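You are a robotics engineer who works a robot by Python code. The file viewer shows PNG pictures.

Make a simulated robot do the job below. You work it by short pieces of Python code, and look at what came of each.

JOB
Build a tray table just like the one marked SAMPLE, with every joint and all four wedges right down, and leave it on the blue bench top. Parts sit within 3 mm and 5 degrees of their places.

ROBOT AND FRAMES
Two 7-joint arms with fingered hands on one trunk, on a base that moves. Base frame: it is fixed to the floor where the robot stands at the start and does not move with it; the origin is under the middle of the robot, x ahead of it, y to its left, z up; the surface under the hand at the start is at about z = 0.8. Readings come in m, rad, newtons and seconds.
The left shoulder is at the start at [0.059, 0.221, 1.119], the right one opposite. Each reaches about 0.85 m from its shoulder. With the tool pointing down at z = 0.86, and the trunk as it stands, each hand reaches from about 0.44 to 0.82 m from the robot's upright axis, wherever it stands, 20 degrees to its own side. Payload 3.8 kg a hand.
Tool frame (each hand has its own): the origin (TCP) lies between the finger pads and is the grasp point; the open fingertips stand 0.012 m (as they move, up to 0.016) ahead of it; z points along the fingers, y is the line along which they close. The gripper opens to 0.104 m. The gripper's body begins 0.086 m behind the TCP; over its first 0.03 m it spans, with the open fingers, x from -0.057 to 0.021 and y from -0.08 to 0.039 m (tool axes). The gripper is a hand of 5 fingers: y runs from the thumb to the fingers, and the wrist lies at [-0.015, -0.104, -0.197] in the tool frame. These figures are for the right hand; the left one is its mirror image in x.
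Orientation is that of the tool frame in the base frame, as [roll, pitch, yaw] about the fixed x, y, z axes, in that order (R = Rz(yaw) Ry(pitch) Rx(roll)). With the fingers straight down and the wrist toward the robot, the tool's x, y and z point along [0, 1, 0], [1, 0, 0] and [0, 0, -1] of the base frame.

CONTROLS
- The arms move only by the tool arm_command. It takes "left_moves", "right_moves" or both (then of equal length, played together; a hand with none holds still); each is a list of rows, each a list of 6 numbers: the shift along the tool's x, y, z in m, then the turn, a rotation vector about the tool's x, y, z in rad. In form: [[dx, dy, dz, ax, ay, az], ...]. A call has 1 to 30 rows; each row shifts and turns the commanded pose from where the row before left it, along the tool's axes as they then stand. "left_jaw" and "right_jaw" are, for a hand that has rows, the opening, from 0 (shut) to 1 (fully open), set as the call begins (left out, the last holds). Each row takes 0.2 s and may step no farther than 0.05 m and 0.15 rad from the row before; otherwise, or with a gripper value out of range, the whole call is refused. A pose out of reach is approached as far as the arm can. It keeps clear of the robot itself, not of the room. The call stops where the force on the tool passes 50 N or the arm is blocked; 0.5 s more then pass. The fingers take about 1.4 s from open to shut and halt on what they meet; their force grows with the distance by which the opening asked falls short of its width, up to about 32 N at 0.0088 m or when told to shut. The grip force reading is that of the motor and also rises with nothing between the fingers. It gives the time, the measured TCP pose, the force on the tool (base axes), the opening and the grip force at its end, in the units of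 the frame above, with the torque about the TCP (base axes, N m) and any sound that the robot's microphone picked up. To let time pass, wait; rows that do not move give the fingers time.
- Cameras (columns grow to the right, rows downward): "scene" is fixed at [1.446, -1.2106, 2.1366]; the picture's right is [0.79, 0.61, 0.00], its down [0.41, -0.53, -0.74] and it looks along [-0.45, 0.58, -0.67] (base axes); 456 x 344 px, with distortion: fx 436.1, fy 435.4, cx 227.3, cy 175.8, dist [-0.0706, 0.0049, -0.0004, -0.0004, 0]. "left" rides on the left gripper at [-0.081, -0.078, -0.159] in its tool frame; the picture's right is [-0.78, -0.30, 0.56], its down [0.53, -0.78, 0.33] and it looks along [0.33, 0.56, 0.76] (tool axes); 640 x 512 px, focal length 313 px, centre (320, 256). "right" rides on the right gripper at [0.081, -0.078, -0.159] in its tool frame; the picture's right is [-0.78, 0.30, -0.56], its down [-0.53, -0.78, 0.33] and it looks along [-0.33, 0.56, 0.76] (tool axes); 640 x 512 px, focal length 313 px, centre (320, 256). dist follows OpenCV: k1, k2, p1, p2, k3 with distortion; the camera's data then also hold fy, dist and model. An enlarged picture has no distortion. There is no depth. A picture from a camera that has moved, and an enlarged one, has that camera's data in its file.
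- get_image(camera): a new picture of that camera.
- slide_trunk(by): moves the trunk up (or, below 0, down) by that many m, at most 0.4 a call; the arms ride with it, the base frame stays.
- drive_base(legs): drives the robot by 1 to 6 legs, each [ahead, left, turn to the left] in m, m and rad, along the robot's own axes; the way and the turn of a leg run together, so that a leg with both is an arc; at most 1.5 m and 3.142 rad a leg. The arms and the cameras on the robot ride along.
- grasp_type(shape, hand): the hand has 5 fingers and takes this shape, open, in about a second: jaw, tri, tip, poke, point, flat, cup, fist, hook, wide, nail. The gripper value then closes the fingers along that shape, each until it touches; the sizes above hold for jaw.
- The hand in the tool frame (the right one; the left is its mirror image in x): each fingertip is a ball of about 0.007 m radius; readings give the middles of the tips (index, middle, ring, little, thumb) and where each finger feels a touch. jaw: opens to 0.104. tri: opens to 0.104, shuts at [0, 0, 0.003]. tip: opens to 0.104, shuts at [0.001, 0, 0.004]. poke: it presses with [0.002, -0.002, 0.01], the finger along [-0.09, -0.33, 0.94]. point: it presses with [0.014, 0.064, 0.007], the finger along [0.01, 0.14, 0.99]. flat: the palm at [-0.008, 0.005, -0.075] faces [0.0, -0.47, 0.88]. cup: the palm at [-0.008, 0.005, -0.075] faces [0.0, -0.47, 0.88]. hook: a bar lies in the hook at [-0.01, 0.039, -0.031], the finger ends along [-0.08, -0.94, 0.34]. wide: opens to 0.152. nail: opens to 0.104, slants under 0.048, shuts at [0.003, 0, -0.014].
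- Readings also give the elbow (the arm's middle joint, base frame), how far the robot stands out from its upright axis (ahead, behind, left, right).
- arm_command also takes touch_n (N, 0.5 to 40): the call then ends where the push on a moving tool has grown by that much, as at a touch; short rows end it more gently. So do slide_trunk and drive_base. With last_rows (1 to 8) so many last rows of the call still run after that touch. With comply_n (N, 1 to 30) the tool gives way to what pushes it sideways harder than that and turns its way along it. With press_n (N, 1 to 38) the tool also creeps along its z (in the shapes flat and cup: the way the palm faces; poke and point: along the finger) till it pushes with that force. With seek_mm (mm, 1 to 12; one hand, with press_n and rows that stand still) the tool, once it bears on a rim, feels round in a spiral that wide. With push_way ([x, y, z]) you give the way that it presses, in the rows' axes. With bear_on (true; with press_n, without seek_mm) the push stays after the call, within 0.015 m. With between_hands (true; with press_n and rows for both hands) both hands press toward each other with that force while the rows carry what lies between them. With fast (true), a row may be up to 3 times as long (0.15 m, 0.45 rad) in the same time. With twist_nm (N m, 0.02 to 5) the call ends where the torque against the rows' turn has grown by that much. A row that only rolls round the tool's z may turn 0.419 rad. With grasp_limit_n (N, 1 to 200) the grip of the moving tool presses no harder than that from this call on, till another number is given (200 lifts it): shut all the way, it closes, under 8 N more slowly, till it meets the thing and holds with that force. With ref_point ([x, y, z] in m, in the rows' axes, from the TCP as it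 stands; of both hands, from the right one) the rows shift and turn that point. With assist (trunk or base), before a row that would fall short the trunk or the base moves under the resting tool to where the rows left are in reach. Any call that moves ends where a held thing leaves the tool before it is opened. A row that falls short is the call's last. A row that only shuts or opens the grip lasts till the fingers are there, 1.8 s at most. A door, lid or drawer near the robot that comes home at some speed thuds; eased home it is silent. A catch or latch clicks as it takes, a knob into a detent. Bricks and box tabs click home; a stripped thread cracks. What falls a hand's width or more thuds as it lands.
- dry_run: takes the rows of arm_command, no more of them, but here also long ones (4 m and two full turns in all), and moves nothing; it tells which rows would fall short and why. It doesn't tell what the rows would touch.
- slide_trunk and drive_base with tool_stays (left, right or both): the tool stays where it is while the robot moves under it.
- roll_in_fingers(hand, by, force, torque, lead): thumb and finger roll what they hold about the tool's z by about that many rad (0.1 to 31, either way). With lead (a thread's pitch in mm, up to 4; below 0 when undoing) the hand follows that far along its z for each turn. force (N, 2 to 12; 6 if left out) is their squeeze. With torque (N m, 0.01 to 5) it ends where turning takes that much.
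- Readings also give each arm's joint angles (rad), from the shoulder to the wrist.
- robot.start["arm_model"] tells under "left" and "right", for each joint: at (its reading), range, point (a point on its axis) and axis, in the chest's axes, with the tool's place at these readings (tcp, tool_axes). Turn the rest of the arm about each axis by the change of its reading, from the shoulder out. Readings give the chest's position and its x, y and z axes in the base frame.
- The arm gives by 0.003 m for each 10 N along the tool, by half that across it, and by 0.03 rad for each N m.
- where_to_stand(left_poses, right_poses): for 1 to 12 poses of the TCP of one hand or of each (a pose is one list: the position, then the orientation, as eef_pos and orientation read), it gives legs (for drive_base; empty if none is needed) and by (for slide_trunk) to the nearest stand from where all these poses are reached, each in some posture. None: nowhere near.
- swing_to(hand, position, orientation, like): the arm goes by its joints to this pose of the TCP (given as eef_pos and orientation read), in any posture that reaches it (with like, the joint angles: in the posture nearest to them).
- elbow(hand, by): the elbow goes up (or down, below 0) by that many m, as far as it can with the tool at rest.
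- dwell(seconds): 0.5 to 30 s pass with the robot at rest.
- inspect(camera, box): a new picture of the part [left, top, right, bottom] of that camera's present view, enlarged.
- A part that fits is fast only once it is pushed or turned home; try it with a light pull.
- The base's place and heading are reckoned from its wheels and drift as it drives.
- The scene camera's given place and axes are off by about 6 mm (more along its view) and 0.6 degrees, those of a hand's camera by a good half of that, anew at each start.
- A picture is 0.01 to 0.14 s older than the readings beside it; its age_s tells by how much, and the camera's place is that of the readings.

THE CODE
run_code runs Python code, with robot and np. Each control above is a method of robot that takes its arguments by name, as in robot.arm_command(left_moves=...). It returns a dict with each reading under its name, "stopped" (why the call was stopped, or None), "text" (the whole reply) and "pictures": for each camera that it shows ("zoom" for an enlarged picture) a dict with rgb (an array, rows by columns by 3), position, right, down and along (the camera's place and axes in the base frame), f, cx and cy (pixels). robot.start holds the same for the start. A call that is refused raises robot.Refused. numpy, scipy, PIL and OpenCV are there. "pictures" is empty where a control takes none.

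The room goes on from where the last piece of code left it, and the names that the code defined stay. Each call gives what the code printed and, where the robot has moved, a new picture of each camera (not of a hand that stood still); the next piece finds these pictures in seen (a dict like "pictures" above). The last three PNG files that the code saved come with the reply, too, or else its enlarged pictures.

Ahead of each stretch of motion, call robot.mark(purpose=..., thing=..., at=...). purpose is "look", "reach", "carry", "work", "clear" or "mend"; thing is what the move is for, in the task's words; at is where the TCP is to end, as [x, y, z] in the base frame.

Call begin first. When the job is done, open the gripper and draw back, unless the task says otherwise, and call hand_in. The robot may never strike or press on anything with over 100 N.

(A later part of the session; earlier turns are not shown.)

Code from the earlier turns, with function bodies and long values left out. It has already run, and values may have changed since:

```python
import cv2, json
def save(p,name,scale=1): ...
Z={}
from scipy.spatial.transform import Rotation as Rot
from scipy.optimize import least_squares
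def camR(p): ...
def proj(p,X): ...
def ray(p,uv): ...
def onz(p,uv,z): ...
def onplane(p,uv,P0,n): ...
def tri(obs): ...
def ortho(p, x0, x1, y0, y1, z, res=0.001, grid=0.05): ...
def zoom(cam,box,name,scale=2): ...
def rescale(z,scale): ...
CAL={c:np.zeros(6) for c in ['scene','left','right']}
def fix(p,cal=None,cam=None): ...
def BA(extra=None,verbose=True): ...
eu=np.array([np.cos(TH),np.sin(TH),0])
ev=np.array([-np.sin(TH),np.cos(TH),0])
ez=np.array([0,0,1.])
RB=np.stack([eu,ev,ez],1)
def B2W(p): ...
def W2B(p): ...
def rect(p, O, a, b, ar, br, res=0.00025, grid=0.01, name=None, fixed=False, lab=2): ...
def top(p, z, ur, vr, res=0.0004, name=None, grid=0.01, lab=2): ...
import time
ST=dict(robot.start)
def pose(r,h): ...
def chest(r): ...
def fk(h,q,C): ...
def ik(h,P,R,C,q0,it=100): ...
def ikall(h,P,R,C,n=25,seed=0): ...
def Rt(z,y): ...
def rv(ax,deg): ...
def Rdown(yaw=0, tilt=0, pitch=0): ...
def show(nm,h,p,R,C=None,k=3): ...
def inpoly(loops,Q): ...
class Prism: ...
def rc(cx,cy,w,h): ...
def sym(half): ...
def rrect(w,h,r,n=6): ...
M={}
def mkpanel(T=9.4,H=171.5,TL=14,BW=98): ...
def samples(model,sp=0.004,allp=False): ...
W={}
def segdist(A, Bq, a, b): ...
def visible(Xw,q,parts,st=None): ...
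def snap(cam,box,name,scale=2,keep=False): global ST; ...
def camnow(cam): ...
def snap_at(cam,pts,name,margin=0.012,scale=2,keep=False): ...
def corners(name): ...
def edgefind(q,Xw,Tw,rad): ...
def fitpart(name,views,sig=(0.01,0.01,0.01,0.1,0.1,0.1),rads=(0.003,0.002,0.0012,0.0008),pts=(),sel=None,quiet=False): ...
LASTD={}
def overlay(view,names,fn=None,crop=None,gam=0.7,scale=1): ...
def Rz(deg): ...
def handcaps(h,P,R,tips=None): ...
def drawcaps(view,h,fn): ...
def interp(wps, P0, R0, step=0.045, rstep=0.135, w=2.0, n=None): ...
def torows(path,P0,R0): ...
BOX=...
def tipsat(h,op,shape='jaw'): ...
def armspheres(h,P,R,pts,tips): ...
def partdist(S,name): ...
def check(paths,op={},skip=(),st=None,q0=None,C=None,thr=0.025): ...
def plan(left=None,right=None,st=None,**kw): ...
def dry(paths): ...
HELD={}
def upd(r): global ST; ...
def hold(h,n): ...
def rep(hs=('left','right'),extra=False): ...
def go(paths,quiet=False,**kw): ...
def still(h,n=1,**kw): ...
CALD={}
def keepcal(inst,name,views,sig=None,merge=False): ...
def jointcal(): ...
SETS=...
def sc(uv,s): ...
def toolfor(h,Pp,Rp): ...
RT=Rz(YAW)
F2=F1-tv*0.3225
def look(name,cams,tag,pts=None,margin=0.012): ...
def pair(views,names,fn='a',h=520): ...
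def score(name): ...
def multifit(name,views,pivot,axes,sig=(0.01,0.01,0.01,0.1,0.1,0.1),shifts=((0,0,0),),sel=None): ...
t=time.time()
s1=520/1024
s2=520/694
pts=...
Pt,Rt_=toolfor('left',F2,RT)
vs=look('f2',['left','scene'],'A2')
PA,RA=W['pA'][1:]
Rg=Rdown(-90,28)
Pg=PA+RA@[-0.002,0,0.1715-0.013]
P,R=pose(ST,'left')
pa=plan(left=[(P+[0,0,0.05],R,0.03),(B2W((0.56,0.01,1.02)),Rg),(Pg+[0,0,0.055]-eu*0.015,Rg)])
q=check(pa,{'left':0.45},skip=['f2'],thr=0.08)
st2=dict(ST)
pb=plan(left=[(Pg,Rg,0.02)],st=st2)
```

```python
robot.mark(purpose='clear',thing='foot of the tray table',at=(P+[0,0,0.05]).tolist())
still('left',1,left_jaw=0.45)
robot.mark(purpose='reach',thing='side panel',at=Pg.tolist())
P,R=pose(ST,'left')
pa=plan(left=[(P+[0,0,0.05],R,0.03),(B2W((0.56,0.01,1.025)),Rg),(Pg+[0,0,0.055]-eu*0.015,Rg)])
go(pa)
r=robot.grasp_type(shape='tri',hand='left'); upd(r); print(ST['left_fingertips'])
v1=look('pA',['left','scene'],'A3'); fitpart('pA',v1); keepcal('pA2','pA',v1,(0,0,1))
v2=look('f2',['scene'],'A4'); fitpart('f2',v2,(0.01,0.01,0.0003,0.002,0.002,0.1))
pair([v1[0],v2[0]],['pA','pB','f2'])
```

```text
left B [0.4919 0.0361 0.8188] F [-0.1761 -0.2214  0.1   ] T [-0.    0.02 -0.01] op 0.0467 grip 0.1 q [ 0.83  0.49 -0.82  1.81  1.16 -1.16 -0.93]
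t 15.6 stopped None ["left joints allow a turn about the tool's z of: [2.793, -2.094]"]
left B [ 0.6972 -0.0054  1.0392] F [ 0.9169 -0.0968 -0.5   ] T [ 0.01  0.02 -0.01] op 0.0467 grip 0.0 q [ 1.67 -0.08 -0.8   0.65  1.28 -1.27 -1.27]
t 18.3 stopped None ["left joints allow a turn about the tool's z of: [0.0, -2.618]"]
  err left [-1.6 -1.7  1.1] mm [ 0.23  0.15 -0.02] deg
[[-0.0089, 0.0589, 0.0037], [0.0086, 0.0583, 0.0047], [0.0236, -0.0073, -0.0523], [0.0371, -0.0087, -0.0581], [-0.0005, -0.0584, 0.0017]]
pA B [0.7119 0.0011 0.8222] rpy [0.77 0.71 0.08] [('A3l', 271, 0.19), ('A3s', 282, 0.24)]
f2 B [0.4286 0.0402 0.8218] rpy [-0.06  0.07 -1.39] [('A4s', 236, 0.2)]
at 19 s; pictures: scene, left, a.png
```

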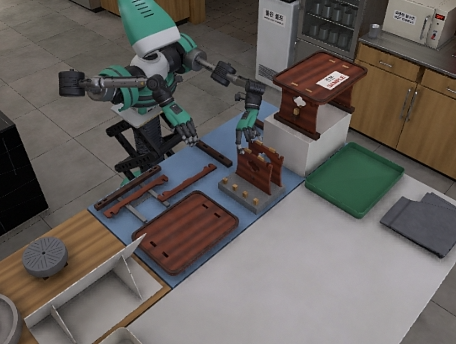

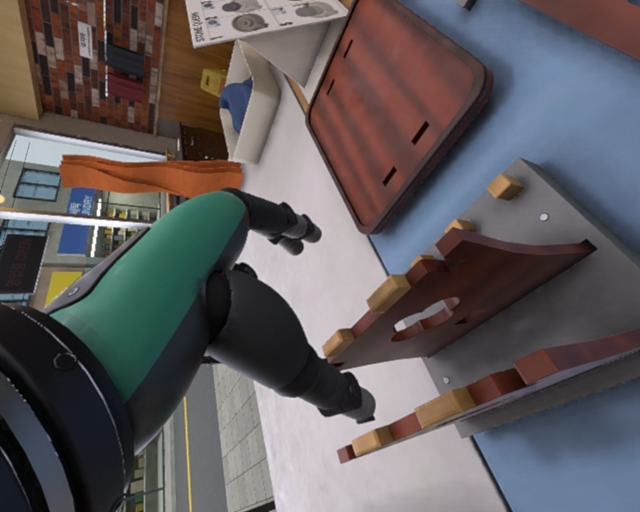

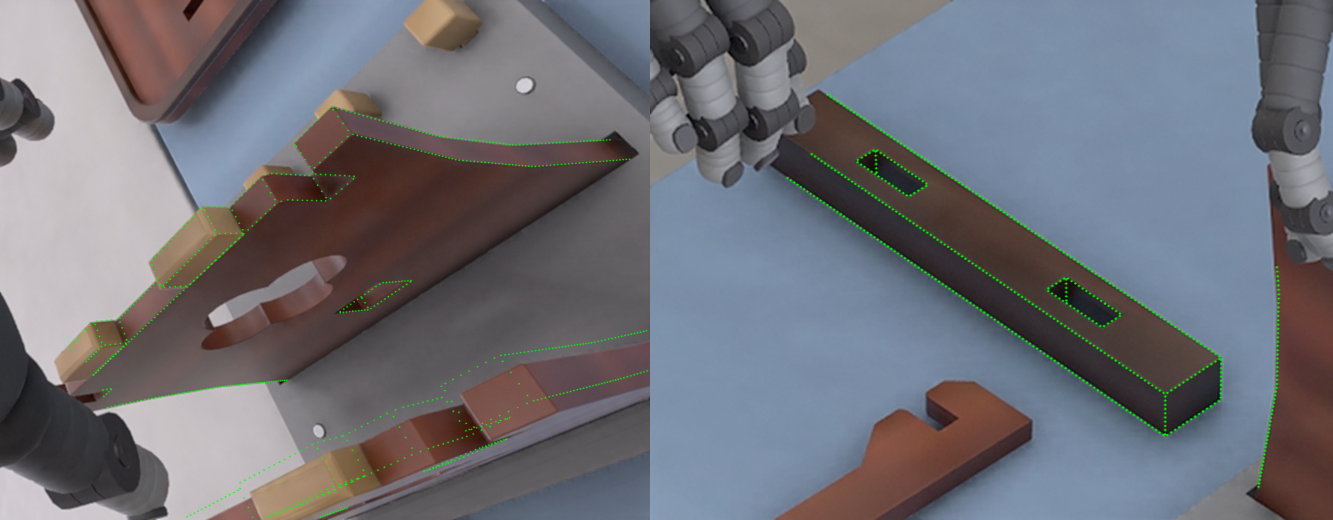

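```python
CALD.pop('pA2')
def addcal(inst,name,view,**kw):
    # find the edges of a known instance in one more view, free of the present calibration
    I=CALD[inst]; old=W[name]; W[name]=(old[0],I['P'].copy(),I['R'].copy())
    sh=[np.zeros(3)]+[s*0.004*a for a in (eu,ev,ez) for s in(1,-1)]
    multifit(name,[view],I['P'],[],sig=(0.01,0.01,0.01,0.01,0.01,0.01),shifts=sh,**kw)
    d=LASTD[name][0]; I['D']=[x for x in I['D'] if x[0]!=view]+[(view,)+d[1:]]; W[name]=old
W['pA']=('panel',CALD['pA']['P'],CALD['pA']['R'])
snap_at('left',corners('pB'),'A5l'); snap_at('left',corners('top'),'A6l'); 
addcal('pA','pA','A3l'); addcal('pB','pB','A5l'); addcal('a1','a1','A1l')
inf=jointcal(); print(inf)
for n in SETS:
    if n!='f2': W[n]=(W[n][0],CALD[n]['P'],CALD[n]['R'])
for n in CALD: print(n,W2B(CALD[n]['P']),np.round(np.degrees(Rot.from_matrix(RB.T@CALD[n]['R']).as_euler('xyz')),2))
pair(['A3l','A5l'],['pA','pB'])
```

```text
pA B [0.7135 0.0002 0.8244] rpy [ 0.14 -0.16  0.07] [('A3l', 272, 0.12)]
  score 205
pB B [0.7107 0.0705 0.8257] rpy [0.36 0.5  0.07] [('A5l', 298, 0.13)]
  score 209
a1 B [ 0.5114 -0.1778  0.8117] rpy [-83.19  86.78 -83.57] [('A1l', 286, 0.22)]
  score 150
{'scene': [0.8, -2.7, 2.4, -14.9, 1.6, 2.7], 'left': [-0.8, 4.0, -2.1, 2.2, 0.7, -2.9], 'right': [1.9, 2.1, 6.5, -0.5, 0.6, -2.9]}
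sd [1.4 1.7 1.1 0.8 0.7 0.8 0.9 0.3 1.  0.5 0.5 0.7 0.6 0.8 1.2 1.3 1.3 1. ]
[('pA', 's9', 0.23), ('pA', 'r1', 0.16), ('pA', 'l4', 0.21), ('pA', 'A3l', 0.22), ('pB', 's9', 0.14), ('pB', 'r1', 0.18), ('pB', 'l4', 0.22), ('pB', 'A5l', 0.26), ('f1', 's13', 0.21), ('f1', 'l5', 0.3), ('f1', 'L3', 0.2), ('f2', 's13', 0.21), ('f2', 'l5', 0.41), ('f2', 'L4', 0.21), ('a1', 's15', 0.17), ('a1', 'r2', 0.21), ('a1', 'L2', 0.26), ('a1', 'A1l', 0.39), ('a2', 's10', 0.16), ('a2', 'r2', 0.28), ('a2', 'L2', 0.21), ('str', 's10', 0.21), ('str', 'L2', 0.32), ('f2_air', 'A1l', 0.18), ('f2_air', 'A1s', 0.23), ('f2_set', 'A2l', 0.16), ('f2_set', 'A2s', 0.16)]
pA [ 0.7165 -0.0021  0.8229] [-0.05  0.    0.1 ]
pB [0.7163 0.0682 0.823 ] [0.07 0.07 0.1 ]
f1 [0.4423 0.3638 0.823 ] [ 0.   -0.02 -2.05]
f2 [0.4483 0.4711 0.8226] [ -0.02   0.06 -12.14]
a1 [ 0.5109 -0.1742  0.8133] [-88.28  87.29 -88.16]
a2 [ 0.3867 -0.3834  0.82  ] [-68.35 -89.98  68.39]
str [ 0.3417 -0.3784  0.8254] [-0.12 -0.    1.08]
f2_air [0.4295 0.0436 0.8312] [ 1.61 -2.43 -2.71]
f2_set [0.4313 0.0399 0.8224] [-0.01  0.01 -1.34]
at 19 s; pictures: a.png
```

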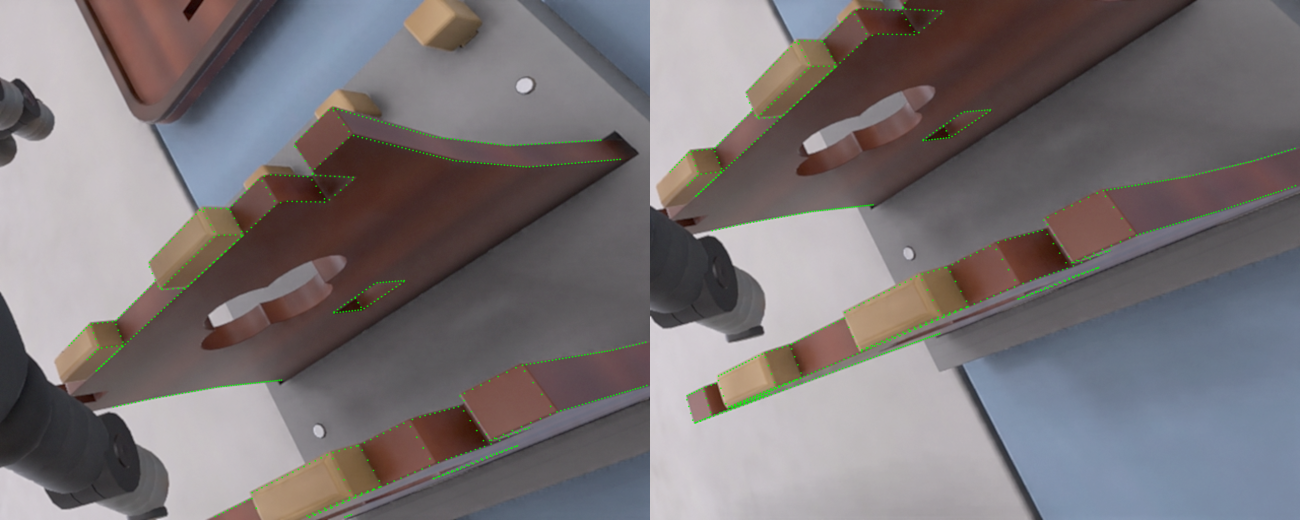

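```python
W['f2']=('foot',W['f2'][1]+B2W((0.0023,-0.0003,0.0005)),W['f2'][2]); fitpart('f2',['A4s'],(0.01,0.01,0.0003,0.002,0.002,0.1))
PA,RA=W['pA'][1:]
Rg=Rdown(-89.9,28); Pg=PA+RA@[-0.001,0,0.1715-0.0115]
pa=plan(left=[(Pg,Rg,0.014)]); check(pa,{'left':0.5})
go(pa,left_jaw=0.33)
v1=look('pA',['left','scene'],'A7'); fitpart('pA',v1); print(score('pA'))
P,R=pose(ST,'left'); print('panel plane offset',(P-W['pA'][1])@W['pA'][2])
```

```text
f2 B [0.431  0.0399 0.8223] rpy [-0.06  0.06 -1.34] [('A4s', 239, 0.22)]
rows 7 ikerr {'left': np.float64(0.0001)} margin {'left': 0.27} {'left': [1.63, -0.13, -0.8, 0.5, 1.28, -1.18, -1.4]}
  close: {('left', 'pA'): (0.017, 'th', 6), ('left', 'pB'): (0.016, 'th', 6)}
left B [0.7151 0.0001 0.9838] F [ 0.0314  0.6075 -0.2   ] T [-0.02 -0.02 -0.02] op 0.0333 grip 0.1 q [ 1.68 -0.09 -1.02  0.5   1.52 -1.12 -1.4 ]
t 21.1 stopped None ["left joints allow a turn about the tool's z of: [0.0, -2.618]"]
  err left [-0.4  2.   0.9] mm [-0.38 -0.13 -0.11] deg
pA B [ 0.7151 -0.0015  0.8219] rpy [0.09 0.08 0.89] [('A7l', 185, 0.13), ('A7s', 275, 0.32)]
223.89018176708305
panel plane offset [-0.0002  0.0018  0.1619]
at 21 s; pictures: scene, left, 088_zoom.png, 090_zoom.png
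```

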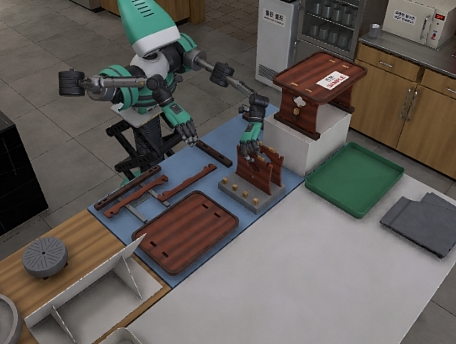

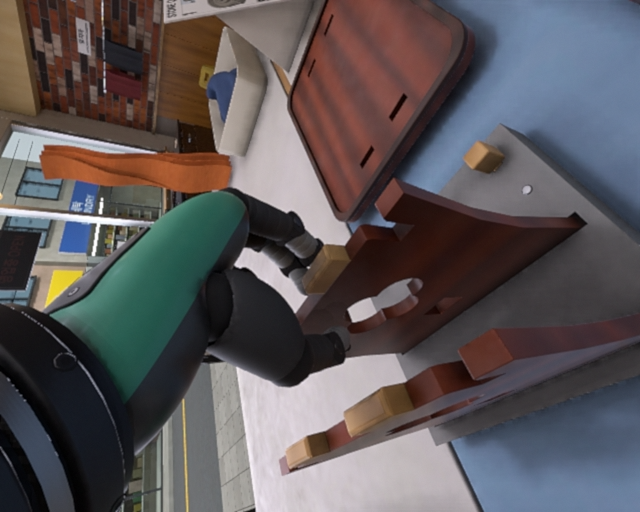

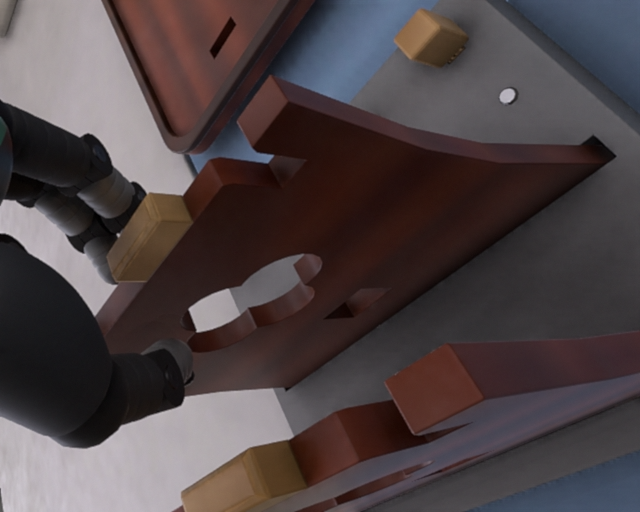

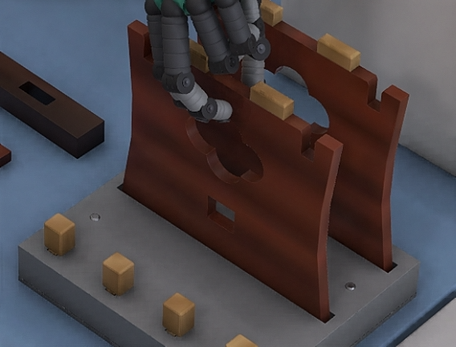

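```python
OFF={}
def skey(z): return (z['cam'],z['st']['time']) if z['cam']!='scene' else None
def fixv(n,cal=None,off=None):
    z=Z[n]; c=dict(cal or CAL); k=skey(z)
    if k is not None: c[z['cam']]=c[z['cam']]+(off if off is not None else OFF).get(k,np.zeros(6))
    return fix(z,c)
OSIG=np.array([0.0007]*3+[0.0015]*3)
def lgof(n):
    if 'lg' not in Z[n]: Z[n]['lg']=np.log(cv2.GaussianBlur(Z[n]['rgb'].astype(np.float32),(0,0),1.0)+25)
SMP={}
def fitmulti(parts,views,rads=(0.003,0.002,0.0012,0.0008),quiet=False,pts=(),osig=OSIG):
    names=list(parts); keys=sorted({skey(Z[n]) for n in views}-{None}); W0={n:W[n] for n in names}; npar=6*len(names)
    for n in views: lgof(n)
    v=np.r_[np.zeros(npar),np.concatenate([OFF.get(k,np.zeros(6)) for k in keys]+[np.zeros(0)])]
    sg=np.r_[np.concatenate([parts[n] for n in names]),np.tile(osig,len(keys))]
    def un(v):
        ps={n:(W0[n][1]+W0[n][2]@v[6*i:6*i+3],W0[n][2]@Rot.from_rotvec(v[6*i+3:6*i+6]).as_matrix()) for i,n in enumerate(names)}
        off={k:v[npar+6*i:npar+6*i+6] for i,k in enumerate(keys)}; return ps,{n:fixv(n,None,off) for n in views},off
    def rp(v,u=None):
        ps,F,_=u or un(v); r=[v/sg]
        for nm,n,x,uv in pts:
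            xw=ps[nm][0]+ps[nm][1]@np.array(x)/1000; q=F[n]; r.append((proj(q,xw)-np.array(uv))*((xw-q['position'])@q['along'])/q['f']/0.0003)
        return np.concatenate(r)
    if pts: v=least_squares(rp,v,x_scale=0.001).x
    D=[]
    for rad in rads:
        ps,F,_=un(v); D=[]
        for n in names: W[n]=(W0[n][0],)+ps[n]
        for nm in names:
            mk,P,R=W[nm]; X,T=samples(M[mk])
            for n in views:
                vis=visible(X@R.T+P,F[n],W.values(),Z[n].get('st')); x=X[vis]
                if len(x)<4: continue
                uv,nr,ok,w,ppm=edgefind(F[n],x@R.T+P,T[vis]@R.T,rad)
                if ok.sum()>3: D.append((nm,n,x[ok],uv[ok],nr[ok],w[ok],ppm[ok]))
        def res(v,raw=False):
            u=un(v); ps,F,_=u; r=[((proj(F[n],x@ps[nm][1].T+ps[nm][0])-uv)*nr).sum(1)/ppm*1000 for nm,n,x,uv,nr,w,ppm in D]
            if raw: return r
            c=rad*1000/4
            return np.concatenate([np.sign(e)*c*np.sqrt(np.log1p((e/c)**2))*d[5]/0.5 for e,d in zip(r,D)]+[rp(v,u)])
        v=least_squares(res,v,x_scale=0.001,max_nfev=25).x
    ps,F,off=un(v); OFF.update({k:o.copy() for k,o in off.items()}); scr=0
    for n in names: W[n]=(W0[n][0],)+ps[n]
    rr=res(v,True) if rads else []
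    for nm in names:
        LASTM[nm]=[d[1:] for d in D if d[0]==nm]
        if not quiet: print(nm,'B',W2B(W[nm][1]),'rpy',np.round(np.degrees(Rot.from_matrix(RB.T@W[nm][2]@BASE.get(W[nm][0],np.eye(3))).as_euler('xyz')),2),[(d[1],len(e),round(float(np.median(np.abs(e))),2)) for e,d in zip(rr,D) if d[0]==nm])
    if not quiet and keys: print('  off',{k:np.round(o*1000,1).tolist() for k,o in off.items()})
    return sum((np.exp(-(e/0.3)**2)*d[5]).sum() for e,d in zip(rr,D))
LASTM={}; BASE={}
FREE=(0.01,0.01,0.01,0.1,0.1,0.1); FIX=(0.0001,)*3+(0.0005,)*3; FLAT=(0.005,0.005,0.0003,0.002,0.002,0.05)
def msearch(parts,views,name,pivot,axes,shifts=((0,0,0),),quiet=False):
    import itertools
    W0=dict(W); O0=dict(OFF); mk,P0,R0=W[name]; best=None
    for angs in itertools.product(*[a[1] for a in axes]):
        for sh in shifts:
            Q=np.eye(3)
            for (ax,_),a in zip(axes,angs): Q=rv(ax,a)@Q
            W.update(W0); OFF.clear(); OFF.update(O0); W[name]=(mk,pivot+Q@(P0-pivot)+np.array(sh),Q@R0)
            s=fitmulti({name:parts[name]},views,rads=(0.003,0.0015,0.001),quiet=True)
            if best is None or s>best[0]: best=(s,W[name],dict(OFF))
    W.update(W0); W[name]=best[1]; OFF.clear(); OFF.update(best[2])
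    s=fitmulti(parts,views,rads=(0.002,0.0012,0.0008),quiet=quiet)
    if not quiet: print('  score',round(s))
def overlay(view,names,fn=None,crop=None,gam=0.7,scale=1):
    q=fixv(view); im=(255*(q['rgb']/255.)**gam).astype(np.uint8).copy()
    for nm in names:
        mk,P,R=W[nm]; X,_=samples(M[mk],0.002,True); Xw=X@R.T+P; vis=visible(Xw,q,W.values(),q.get('st'))
        for u in proj(q,Xw[vis]): cv2.circle(im,(int(u[0]*16),int(u[1]*16)),16,(0,255,0),-1,cv2.LINE_AA,4)
    if crop: im=im[crop[1]:crop[3],crop[0]:crop[2]]
    if fn: save(im,fn+'.png',scale)
    return im
# bookkeeping of the commanded pose
CMD={h:pose(ST,h) for h in('left','right')}
def plan(left=None,right=None,start=None,**kw):
    s=dict(CMD); s.update(start or {}); wp={h:w for h,w in(('left',left),('right',right)) if w}
    n=max(len(interp(w,*s[h],**kw)) for h,w in wp.items()); kw['n']=kw.get('n') or n
    return {h:interp(w,*s[h],**kw) for h,w in wp.items()}
def dry(paths):
    k=int(np.ceil(max(len(p) for p in paths.values())/30))
    r=robot.dry_run(**{h+'_moves':torows(p[::-1][::k][::-1],*CMD[h]) for h,p in paths.items()}); print('DRY',r['text'].split('\n')[0][:600] if r['text'].startswith('every') else r['text'][:900]); return r
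def go(paths,quiet=False,blend=0.3,**kw):
    N=max(len(p) for p in paths.values()); rows={h:torows(p,*CMD[h]) for h,p in paths.items()}; nc=int(np.ceil(N/30)); sz=int(np.ceil(N/nc))
    for c in range(nc):
        r=robot.arm_command(**{h+'_moves':rw[c*sz:(c+1)*sz] for h,rw in rows.items()},**kw); upd(r)
        if r['stopped']: break
    if not quiet: rep(list(paths))
    for h,p in paths.items():
        P,R=pose(ST,h); Pc,Rc=p[-1]; e=Rot.from_matrix(R@Rc.T).as_rotvec()
        if not quiet: print('  err',h,np.round(RB.T@(P-Pc)*1000,1),'mm',np.round(np.degrees(RB.T@e),2),'deg')
        if r['stopped'] or 'press_n' in kw or 'comply_n' in kw or np.linalg.norm(P-Pc)>0.006: CMD[h]=(P,R)
        else: CMD[h]=(Pc+blend*(P-Pc),Rot.from_rotvec(blend*e).as_matrix()@Rc)
    return r
def rel(h,d=(0,0,0),Q=None,step=0.02,about=None):
    P,R=CMD[h]; Q=np.eye(3) if Q is None else Q; about=P if about is None else about
    return (about+Q@(P-about)+np.array(d),Q@R,step)
def rep(hs=('left','right')):
    for h in hs:
        P,R=pose(ST,h); print(h,'B',W2B(P),'F',np.round(RB.T@np.array(ST[h+'_contact_force']),1),'T',np.round(RB.T@np.array(ST[h+'_ft_torque']),2),'op',ST[h+'_opening'],'grip',ST[h+'_grip_force'],'q',np.round(ST[h+'_joint angles'],2))
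    known=('time','left_','right_','trunk travel','robot x','stands out','chest','left joints','right joints','stopped in')
    print('t',ST['time'],'stopped',ST['stopped'],[l for l in ST['text'].split('\n') if l and (not l.startswith(known) or '_touch' in l)])
W['pA']=('panel',CALD['pA']['P'],CALD['pA']['R'])
go(plan(left=[rel('left',-ev*0.0018-ez*0.0015)],w=0.01),left_jaw=0.0)
print(ST['left_fingertips'])
v1=look('pA',['left','scene'],'A8'); fitmulti({'pA':FREE},v1)
```

```text
left B [ 0.717  -0.0019  0.9815] F [ 0.6 -0.3  0. ] T [-0.05  0.02  0.01] op 0.0211 grip 0.1 q [ 1.68 -0.1  -1.01  0.47  1.52 -1.12 -1.41]
t 21.8 stopped None []
  err left [ 1.9 -0.2 -0.8] mm [ 0.1   0.11 -0.  ] deg
[[-0.0092, 0.0171, 0.004], [0.0095, 0.0148, 0.0043], [0.0251, -0.0072, -0.0549], [0.0365, -0.0076, -0.0616], [-0.0001, -0.0181, 0.0024]]
pA B [ 0.7164 -0.0018  0.8237] rpy [-0.11  0.18  0.17] [('A8l', 218, 0.12), ('A8s', 275, 0.19)]
  off {('left', 21.8): [-0.1, 1.6, 0.7, -0.0, 0.2, -2.0]}
at 22 s; pictures: scene, left, 094_zoom.png, 096_zoom.png
```

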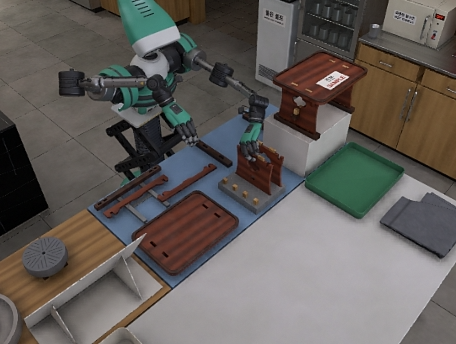

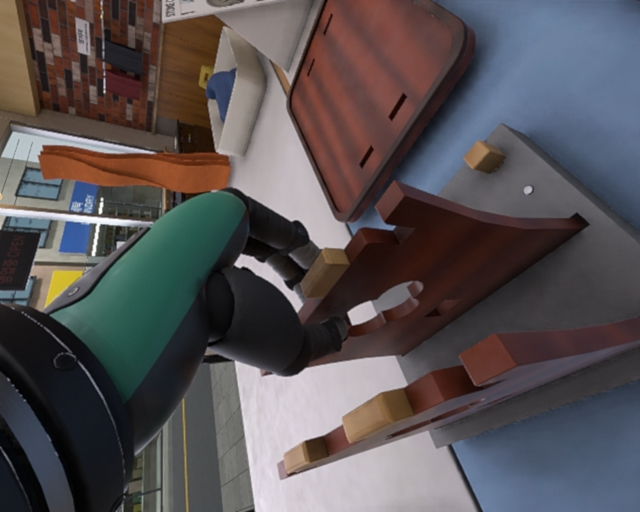

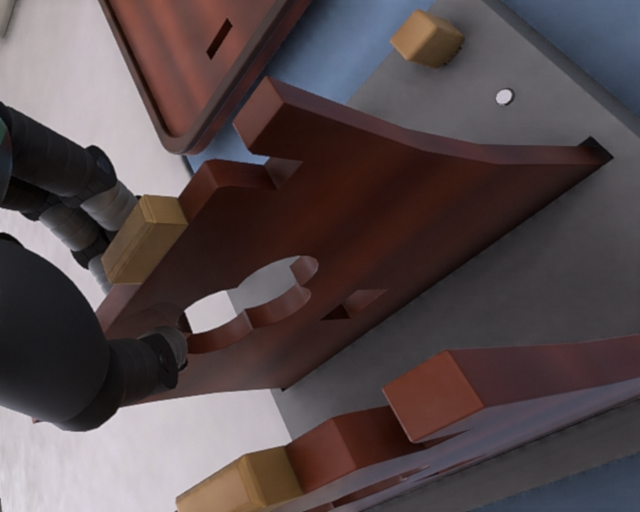

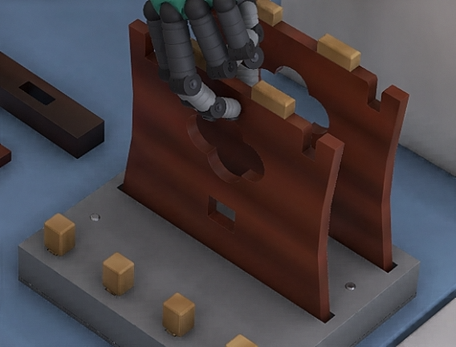

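```python
still('left',1,left_jaw=0.0); print(ST['left_fingertips'])
hold('left','pA')
robot.mark(purpose='carry',thing='side panel',at=(W['f1'][1]+[0,0,0.16]).tolist())
go(plan(left=[rel('left',ez*0.048,step=0.015)]))
print(ST['left_fingertips'])
v1=look('pA',['left','scene'],'A9'); P,R=pose(ST,'left')
msearch({'pA':FREE},v1,'pA',P,[(eu,[-3,-1.5,0,1.5,3]),(ev,[-1.5,0,1.5])])
pair(v1,['pA','pB'],h=600)
```

```text
left B [ 0.7172 -0.0014  0.9818] F [ 1.2 -0.9 -0.6] T [-0.08 -0.02  0.01] op 0.0032 grip 32.0 q [ 1.68 -0.1  -1.01  0.48  1.52 -1.12 -1.41]
t 23.6 stopped None ['left_touch: [[-0.0093, 0.0039, 0.004], [0.0073, 0.0043, 0.0024], -, -, [-0.0018, -0.0055, 0.0021]]']
[[-0.0103, 0.0089, 0.0042], [0.0087, 0.0075, 0.003], [0.0258, -0.0056, -0.0628], [0.0363, -0.0064, -0.0682], [-0.0011, -0.0114, 0.0017]]
left B [ 0.7153 -0.0015  1.0311] F [ 0.2 -0.3 -1.5] T [-0.03 -0.    0.02] op 0.0047 grip 32.6 q [ 1.83 -0.14 -1.18  0.35  1.74 -1.15 -1.44]
t 25.4 stopped None ['left_touch: [[-0.0073, 0.0035, 0.0044], [0.0103, 0.004, 0.0031], -, -, [0.0, -0.0064, 0.0013]]']
  err left [-0.4  0.3  1. ] mm [ 0.07  0.08 -0.  ] deg
[[-0.007, 0.0075, 0.0039], [0.0102, 0.0076, 0.0028], [0.0252, -0.0053, -0.0645], [0.0369, -0.0061, -0.0707], [0.0001, -0.0102, 0.0021]]
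pA B [ 0.7156 -0.0004  0.8721] rpy [-0.56 -0.25  2.92] [('A9l', 344, 0.13), ('A9s', 380, 0.22)]
  off {('left', 25.4): [0.1, -0.3, -0.4, -1.0, 4.0, 0.2]}
  score 440
at 25 s; pictures: scene, left, a.png
```

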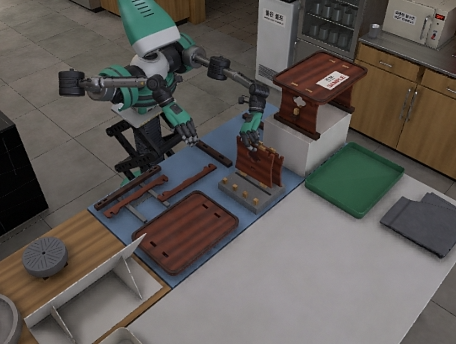

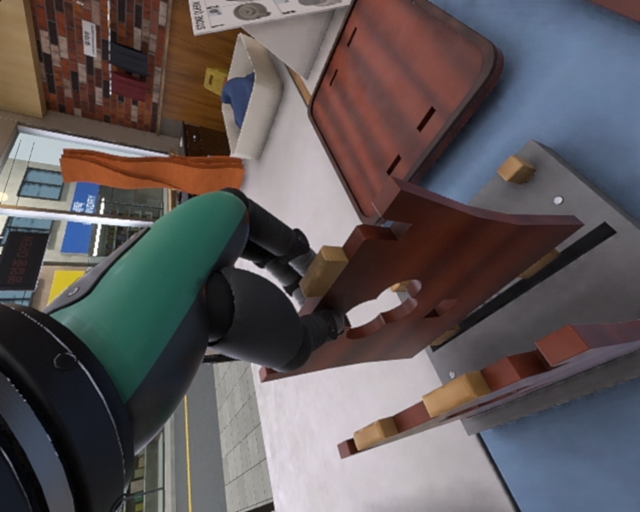

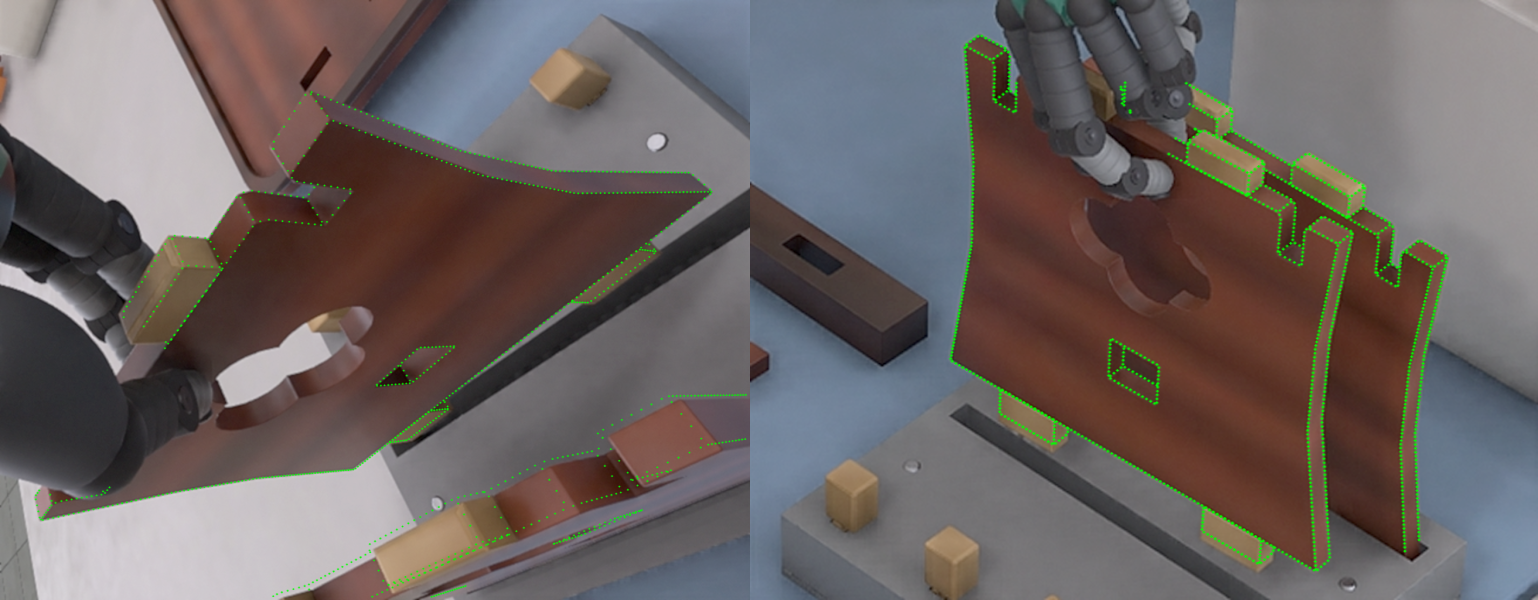

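```python
snap_at('left',corners('pB'),'A10l')
fitmulti({'pA':FREE,'pB':FIX},v1+['A10l'],rads=(0.004,0.003,0.002,0.001))
_,PA,RA=W['pA']
snap_at('scene',[PA+RA@[x,0,z] for x in(-0.1,0.1) for z in(-0.03,0.01)],'A11s',0.003)
def rectv(n,O,a,b,ar,br,res=0.00025,grid=0.01,name=None,lab=2): return rect(fixv(n),O,a,b,ar,br,res,grid,name,True,lab)
i1=rectv('A11s',PA-RA[:,1]*0.0047,RA[:,0],RA[:,2],(-0.11,0.11),(-0.035,0.02),0.00017,0.005)
i2=rectv('A9l',PA+RA[:,1]*0.0047,RA[:,0],RA[:,2],(-0.11,0.11),(-0.035,0.02),0.00017,0.005)
save(np.concatenate([i1,i2],0),'a.png')
```

```text
pA B [ 0.7172 -0.0025  0.8731] rpy [-0.93 -0.45  2.8 ] [('A9l', 341, 0.13), ('A9s', 382, 0.26), ('A10l', 159, 0.11)]
pB B [0.7163 0.0682 0.823 ] rpy [0.07 0.09 0.11] [('A9l', 139, 0.23), ('A9s', 208, 0.17), ('A10l', 282, 0.19)]
  off {('left', 25.4): [-0.5, -0.2, 1.1, 1.4, -0.2, -1.1]}
at 25 s; pictures: a.png
```

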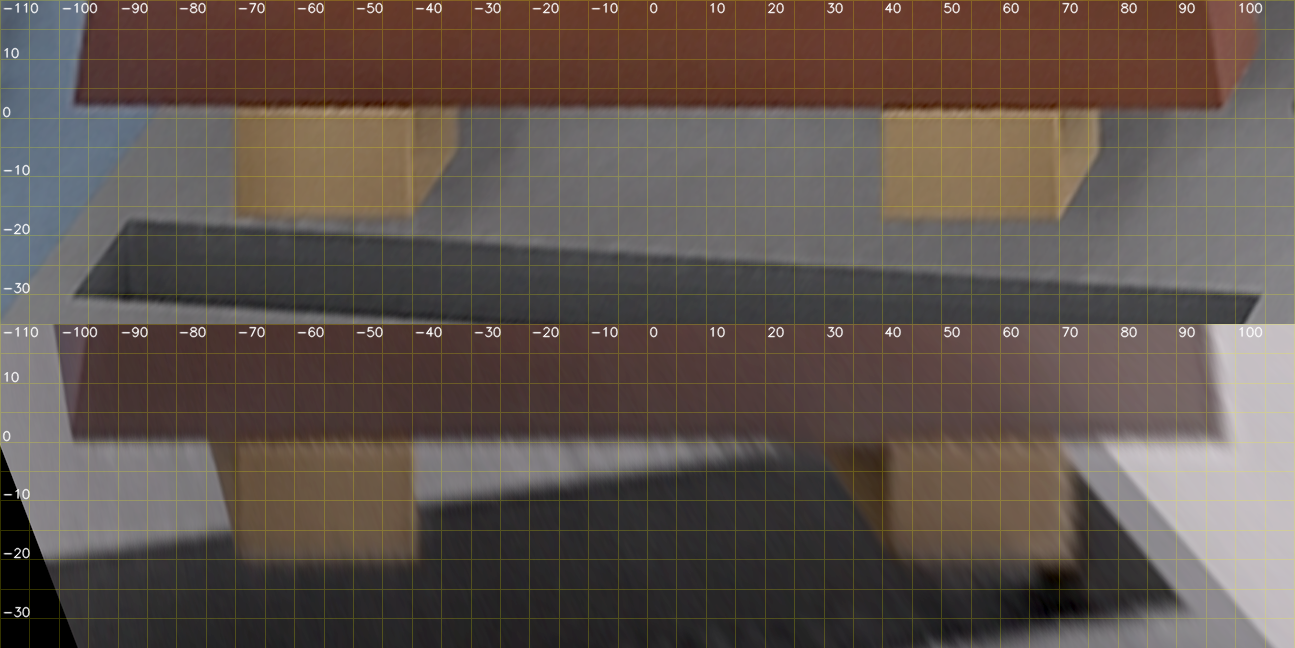

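```python
def mkpanel(T=9.4,H=170,TL=18.5,BW=97.7):
    half=[(BW,0),(87.7,H-101),(87.7,H-56),(93.6,H),(79.3,H),(77.8,H-2),(77.8,H-20),(66.3,H-20),(66.3,H-2),(64.8,H)]
    return [Prism([sym(half),rc(0,H-120.2,25.4,21.4)],1,-T/2,T/2)]+[Prism([rc(x,H+5.5,30,11)],1,-4.9,4.9) for x in(-35,35)]+[Prism([rc(x,-TL/2,30,TL)],1,-4.9,4.9) for x in(-55,55)]
M['panel']=mkpanel(); M['foot']=[Prism([rc(0,0,230,30),rc(-55,0,31,10.5),rc(55,0,31,10.5)],2,-22,0)]
for n in('pA','pB'): W[n]=('panel',W[n][1]+W[n][2][:,2]*0.0015,W[n][2])
fitmulti({'pA':FREE,'pB':FIX},v1+['A10l','A11s'],rads=(0.002,0.001))
hold('left','pA')
F1,RF1=W['f1'][1].copy(),Rz(-2.05); F1[2]=0.8225
Pt,Rt_=toolfor('left',F1+ez*0.027,RF1); P,R=CMD['left']
pa=plan(left=[(B2W((0.52,0.0,1.035)),Rt_),(B2W((0.44,0.16,1.035)),Rt_),(Pt+ez*0.02,Rt_),(Pt,Rt_,0.015)])
def heldclear(h,path,others):
    n,p,R_=HELD[h]; X,_=samples(M[W[n][0]],0.012,True); out={}
    for k,(P,R) in enumerate(path):
        Xw=X@(R@R_).T+P+R@p; S=np.c_[Xw,np.zeros(len(Xw))]; Xb=Xw@RB
        for o in others:
            d=(np.linalg.norm(np.maximum(np.maximum(np.array(BOX[o][0])-Xb,Xb-np.array(BOX[o][1])),0),axis=1) if o in BOX else partdist(S,o)).min()
            if d<out.get(o,(9,))[0]: out[o]=(round(float(d),3),k)
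    print('  held:',out)
check(pa,skip=['pA'],thr=0.07); heldclear('left',pa['left'],['box','sample','rack','pB','f1','f2']); dry(pa);
```

```text
pA B [ 0.7171 -0.0022  0.8745] rpy [-0.82 -0.33  2.79] [('A9l', 349, 0.13), ('A9s', 396, 0.17), ('A10l', 168, 0.11), ('A11s', 243, 0.11)]
pB B [0.7163 0.0683 0.8245] rpy [0.07 0.11 0.13] [('A9l', 129, 0.14), ('A9s', 206, 0.16), ('A10l', 263, 0.13), ('A11s', 74, 0.07)]
  off {('left', 25.4): [-0.5, -0.1, 1.1, 1.1, -1.0, -1.6]}
rows 17 ikerr {'left': np.float64(0.0001)} margin {'left': 0.38} {'left': [1.46, 1.49, -1.07, 1.85, 2.2, -1.27, -1.61]}
  close: {('left', 'sample'): (0.056, 'forearm', 0), ('left', 'pB'): (0.05, 'th', 1)}
  held: {'box': (0.048, 13), 'sample': (0.064, 13), 'rack': (0.017, 0), 'pB': (0.036, 6), 'f1': (0.008, 16), 'f2': (0.038, 6)}
DRY every row is in reach
at 25 s; pictures: scene
```

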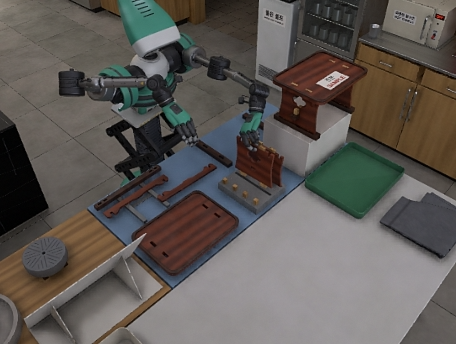

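```python
robot.mark(purpose='carry',thing='side panel',at=(Pt-ez*0.027).tolist())
go(pa)
print(ST['left_fingertips'])
def low(n): 
    _,P,R=W[n]; return np.array([P+R@[x,0,z] for x in(-0.115,0.115) for z in(-0.05,0.03)])
v1=look('pA',['left','scene'],'B1')+look('pA',['left','scene'],'B2',low('pA'),0.005); P,R=pose(ST,'left')
msearch({'pA':FREE,'f1':(0.001,0.001,0.0003,0.002,0.002,0.005)},v1,'pA',P,[(eu,[-1.5,0,1.5]),(ev,[-1.5,0,1.5]),(ez,[-2,0,2])])
def relpose(a,b,pts=()):
    _,Pa,Ra=W[a]; _,Pb,Rb=W[b]
    print(a,'in',b,np.round(Rb.T@(Pa-Pb)*1000,2),'rpy',np.round(np.degrees(Rot.from_matrix(Rb.T@Ra).as_euler('xyz')),2),[np.round(Rb.T@(Pa+Ra@np.array(p)/1000-Pb)*1000,1).tolist() for p in pts])
relpose('pA','f1',[(-55,0,-20),(55,0,-20)])
pair(v1[2:],['pA','f1'],h=600)
```

```text
left B [0.4406 0.3622 1.0083] F [ 0.4 -0.3 -2. ] T [ 0.02 -0.01 -0.01] op 0.0047 grip 32.1 q [ 1.41  1.49 -1.02  1.85  2.19 -1.27 -1.6 ]
t 29.1 stopped None ['left_touch: [[-0.007, 0.0043, 0.0035], [0.0098, 0.0043, 0.004], -, -, [0.0017, -0.006, 0.0019]]']
  err left [-0.8 -0.2  2.2] mm [-0.09 -0.08  0.12] deg
[[-0.007, 0.0075, 0.0039], [0.0102, 0.0076, 0.0028], [0.0248, -0.0057, -0.0659], [0.0369, -0.0061, -0.0707], [0.0011, -0.0096, 0.0019]]
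pA B [0.442  0.3686 0.8527] rpy [ 1.87  0.12 -3.15] [('B1l', 346, 0.13), ('B1s', 294, 0.14), ('B2l', 259, 0.11), ('B2s', 157, 0.11)]
f1 B [0.4422 0.364  0.8227] rpy [-0.03  0.1  -1.76] [('B1l', 119, 0.17), ('B1s', 132, 0.17), ('B2l', 150, 0.15), ('B2s', 138, 0.23)]
  off {('left', 29.1): [-0.9, 1.1, 1.2, 0.3, -2.1, -0.7]}
  score 1080
pA in f1 [-0.45  4.57 30.02] rpy [ 1.9   0.02 -1.39] [[-55.4, 6.6, 10.1], [54.5, 3.9, 10.0]]
at 29 s; pictures: scene, left, a.png
```

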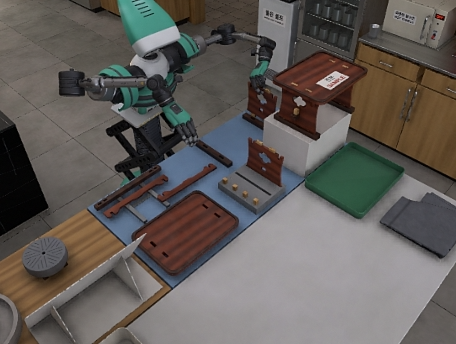

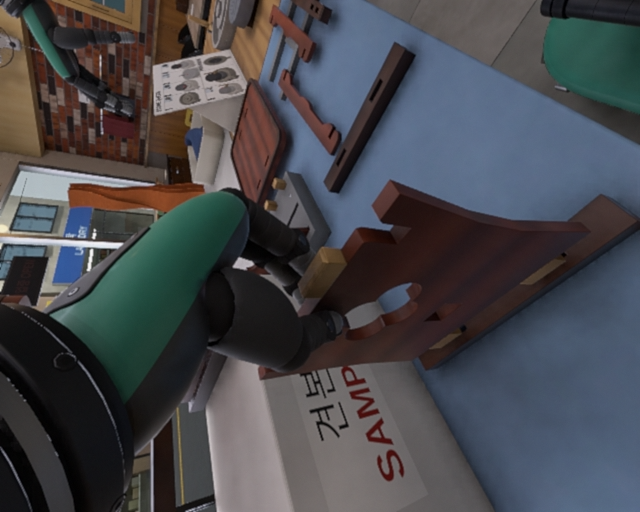

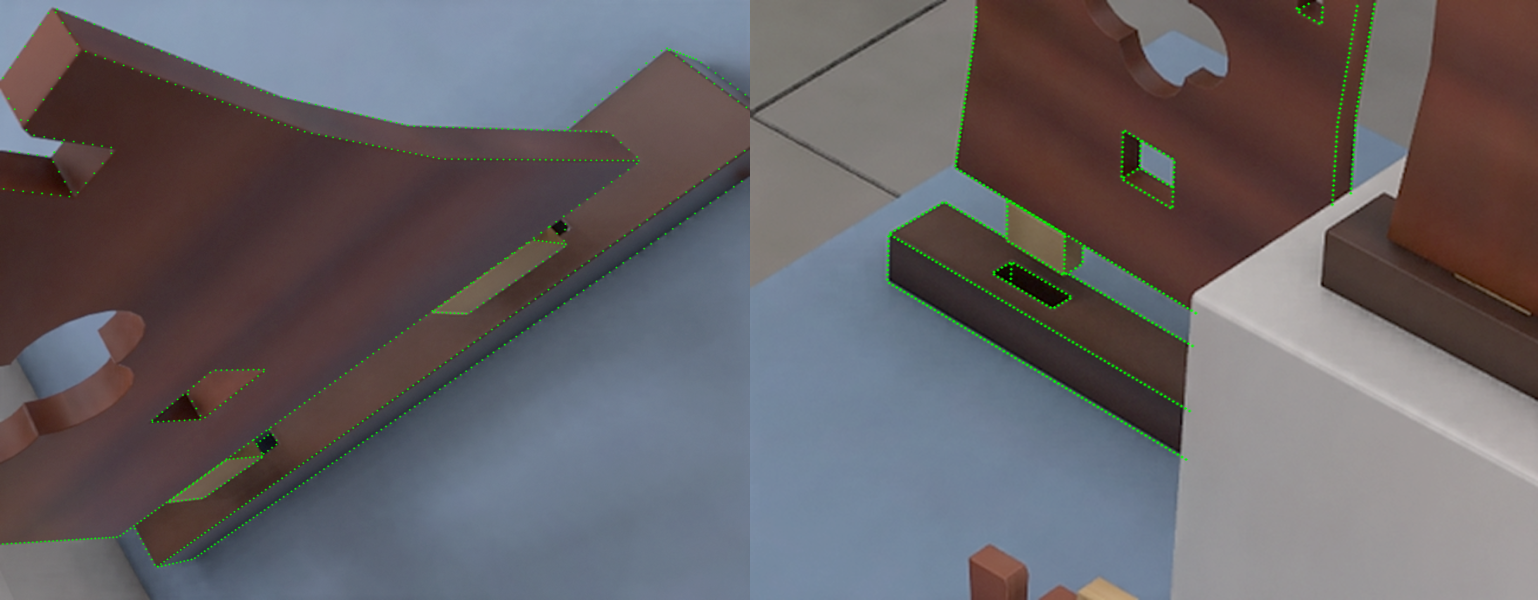

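```python
def servo(h,name,Pp,Rp,step=0.01):
    # move the hand by the measured difference of the held part
    _,P,R=W[name]; Q=Rp@R.T; Pc,Rc=CMD[h]; return (Pp+Q@(Pc-P),Q@Rc,step)
hold('left','pA')
_,F1,RF1=W['f1']; RF1=Rz(np.degrees(Rot.from_matrix(RB.T@RF1).as_euler('xyz'))[2])
go(plan(left=[servo('left','pA',F1+ez*0.023,RF1)],w=1))
def meas_pf(p,f,h,tag,cams=None,search=True):
    cams=cams or [h,'scene']
    v=look(p,cams,tag+'a')+look(p,cams,tag+'b',low(p),0.005); P,R=pose(ST,h)
    pr={p:FREE,f:(0.002,0.002,0.0003,0.002,0.002,0.02)}
    if search: msearch(pr,v,p,P,[(eu,[-1.2,0,1.2]),(ez,[-1.5,0,1.5])],quiet=True)
    fitmulti(pr,v,rads=(0.002,0.001) if search else (0.003,0.002,0.001)); relpose(p,f,[(-55,0,-20),(55,0,-20)]); hold(h,p); return v
v1=meas_pf('pA','f1','left','B3'); pair(v1[2:],['pA','f1'],h=500)
```

```text
left B [0.4406 0.3625 1.0014] F [-0.2  0.4 -1.5] T [ 0.   -0.02  0.01] op 0.0047 grip 31.9 q [ 1.39  1.51 -1.03  1.85  2.22 -1.23 -1.61]
t 29.9 stopped None ['left_touch: [[-0.0063, 0.0045, 0.0032], [0.0099, 0.004, 0.0028], -, -, [0.0016, -0.0061, 0.0019]]']
  err left [-0.8 -0.2  1.6] mm [0.13 0.1  0.16] deg
pA B [0.4409 0.3655 0.8448] rpy [ 0.24  0.32 -1.8 ] [('B3al', 347, 0.12), ('B3as', 301, 0.15), ('B3bl', 258, 0.1), ('B3bs', 164, 0.11)]
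f1 B [0.442  0.3644 0.8221] rpy [-0.26  0.2  -1.78] [('B3al', 132, 0.18), ('B3as', 124, 0.15), ('B3bl', 165, 0.15), ('B3bs', 127, 0.19)]
  off {('left', 29.9): [-0.6, 0.2, 0.5, -0.1, -0.1, 0.7]}
pA in f1 [-1.17  0.94 22.64] rpy [ 0.5   0.12 -0.02] [[-56.2, 1.1, 2.8], [53.8, 1.1, 2.5]]
at 30 s; pictures: scene, left, a.png
```

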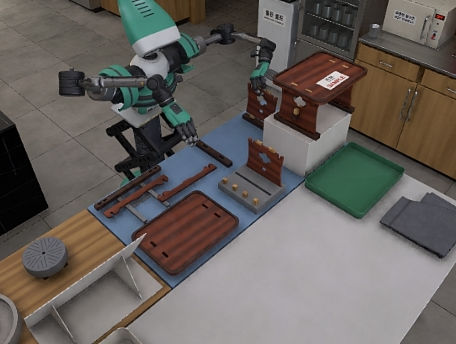

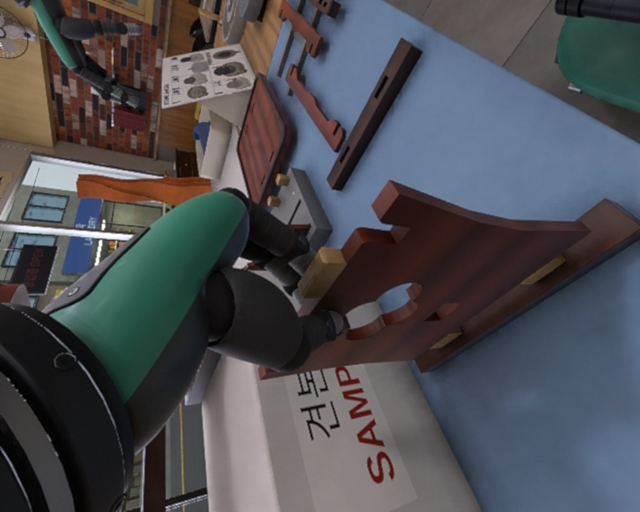

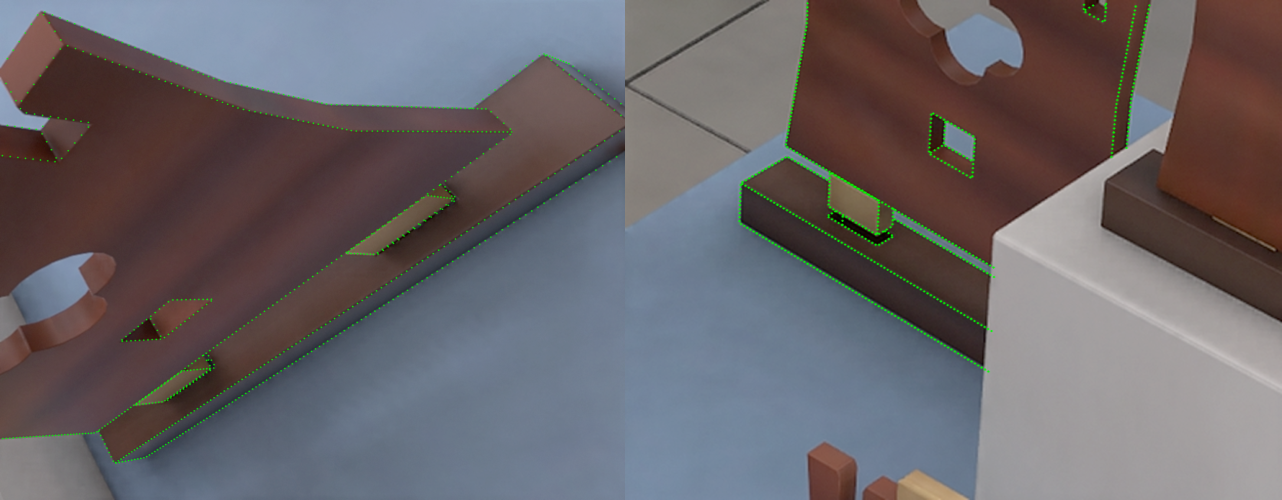

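```python
_,F1,RF1=W['f1']; RF1=Rz(-1.78)
robot.mark(purpose='work',thing='side panel into the foot',at=(CMD['left'][0]-ez*0.023).tolist())
go(plan(left=[servo('left','pA',F1+ez*0.0215,RF1,0.002),servo('left','pA',F1-ez*0.002,RF1,0.003)],w=0.5),touch_n=6)
v1=meas_pf('pA','f1','left','B4'); pair(v1[2:],['pA','f1'],h=500)
```

```text
left B [0.4413 0.3628 0.9785] F [-0.7 -0.2  1.6] T [-0.01  0.05  0.01] op 0.0047 grip 32.2 q [ 1.34  1.52 -1.05  1.86  2.22 -1.17 -1.66]
t 32.7 stopped stopped in row 9 (left hand): the force on the tool changed by as much as was asked; the commanded pose now lies on the row's line, as far along as the tool got ['left_touch: [[-0.0078, 0.0045, 0.0029], [0.0098, 0.0042, 0.0028], -, -, [0.0024, -0.0062, 0.0019]]']
  err left [-0.1  0.5  2.8] mm [-0.08 -0.    0.22] deg
pA B [0.4423 0.365  0.8224] rpy [ 0.15  0.11 -2.04] [('B4al', 304, 0.13), ('B4as', 263, 0.15), ('B4bl', 216, 0.12), ('B4bs', 126, 0.13)]
f1 B [0.4422 0.3652 0.8225] rpy [-0.46  0.21 -1.85] [('B4al', 140, 0.13), ('B4as', 96, 0.11), ('B4bl', 166, 0.08), ('B4bs', 96, 0.12)]
  off {('left', 32.7): [0.1, 1.1, -0.2, -2.2, 0.7, 0.3]}
pA in f1 [ 0.17 -0.13 -0.06] rpy [ 0.61 -0.09 -0.18] [[-54.8, 0.3, -20.1], [55.2, -0.1, -20.0]]
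at 33 s; pictures: scene, left, a.png
```

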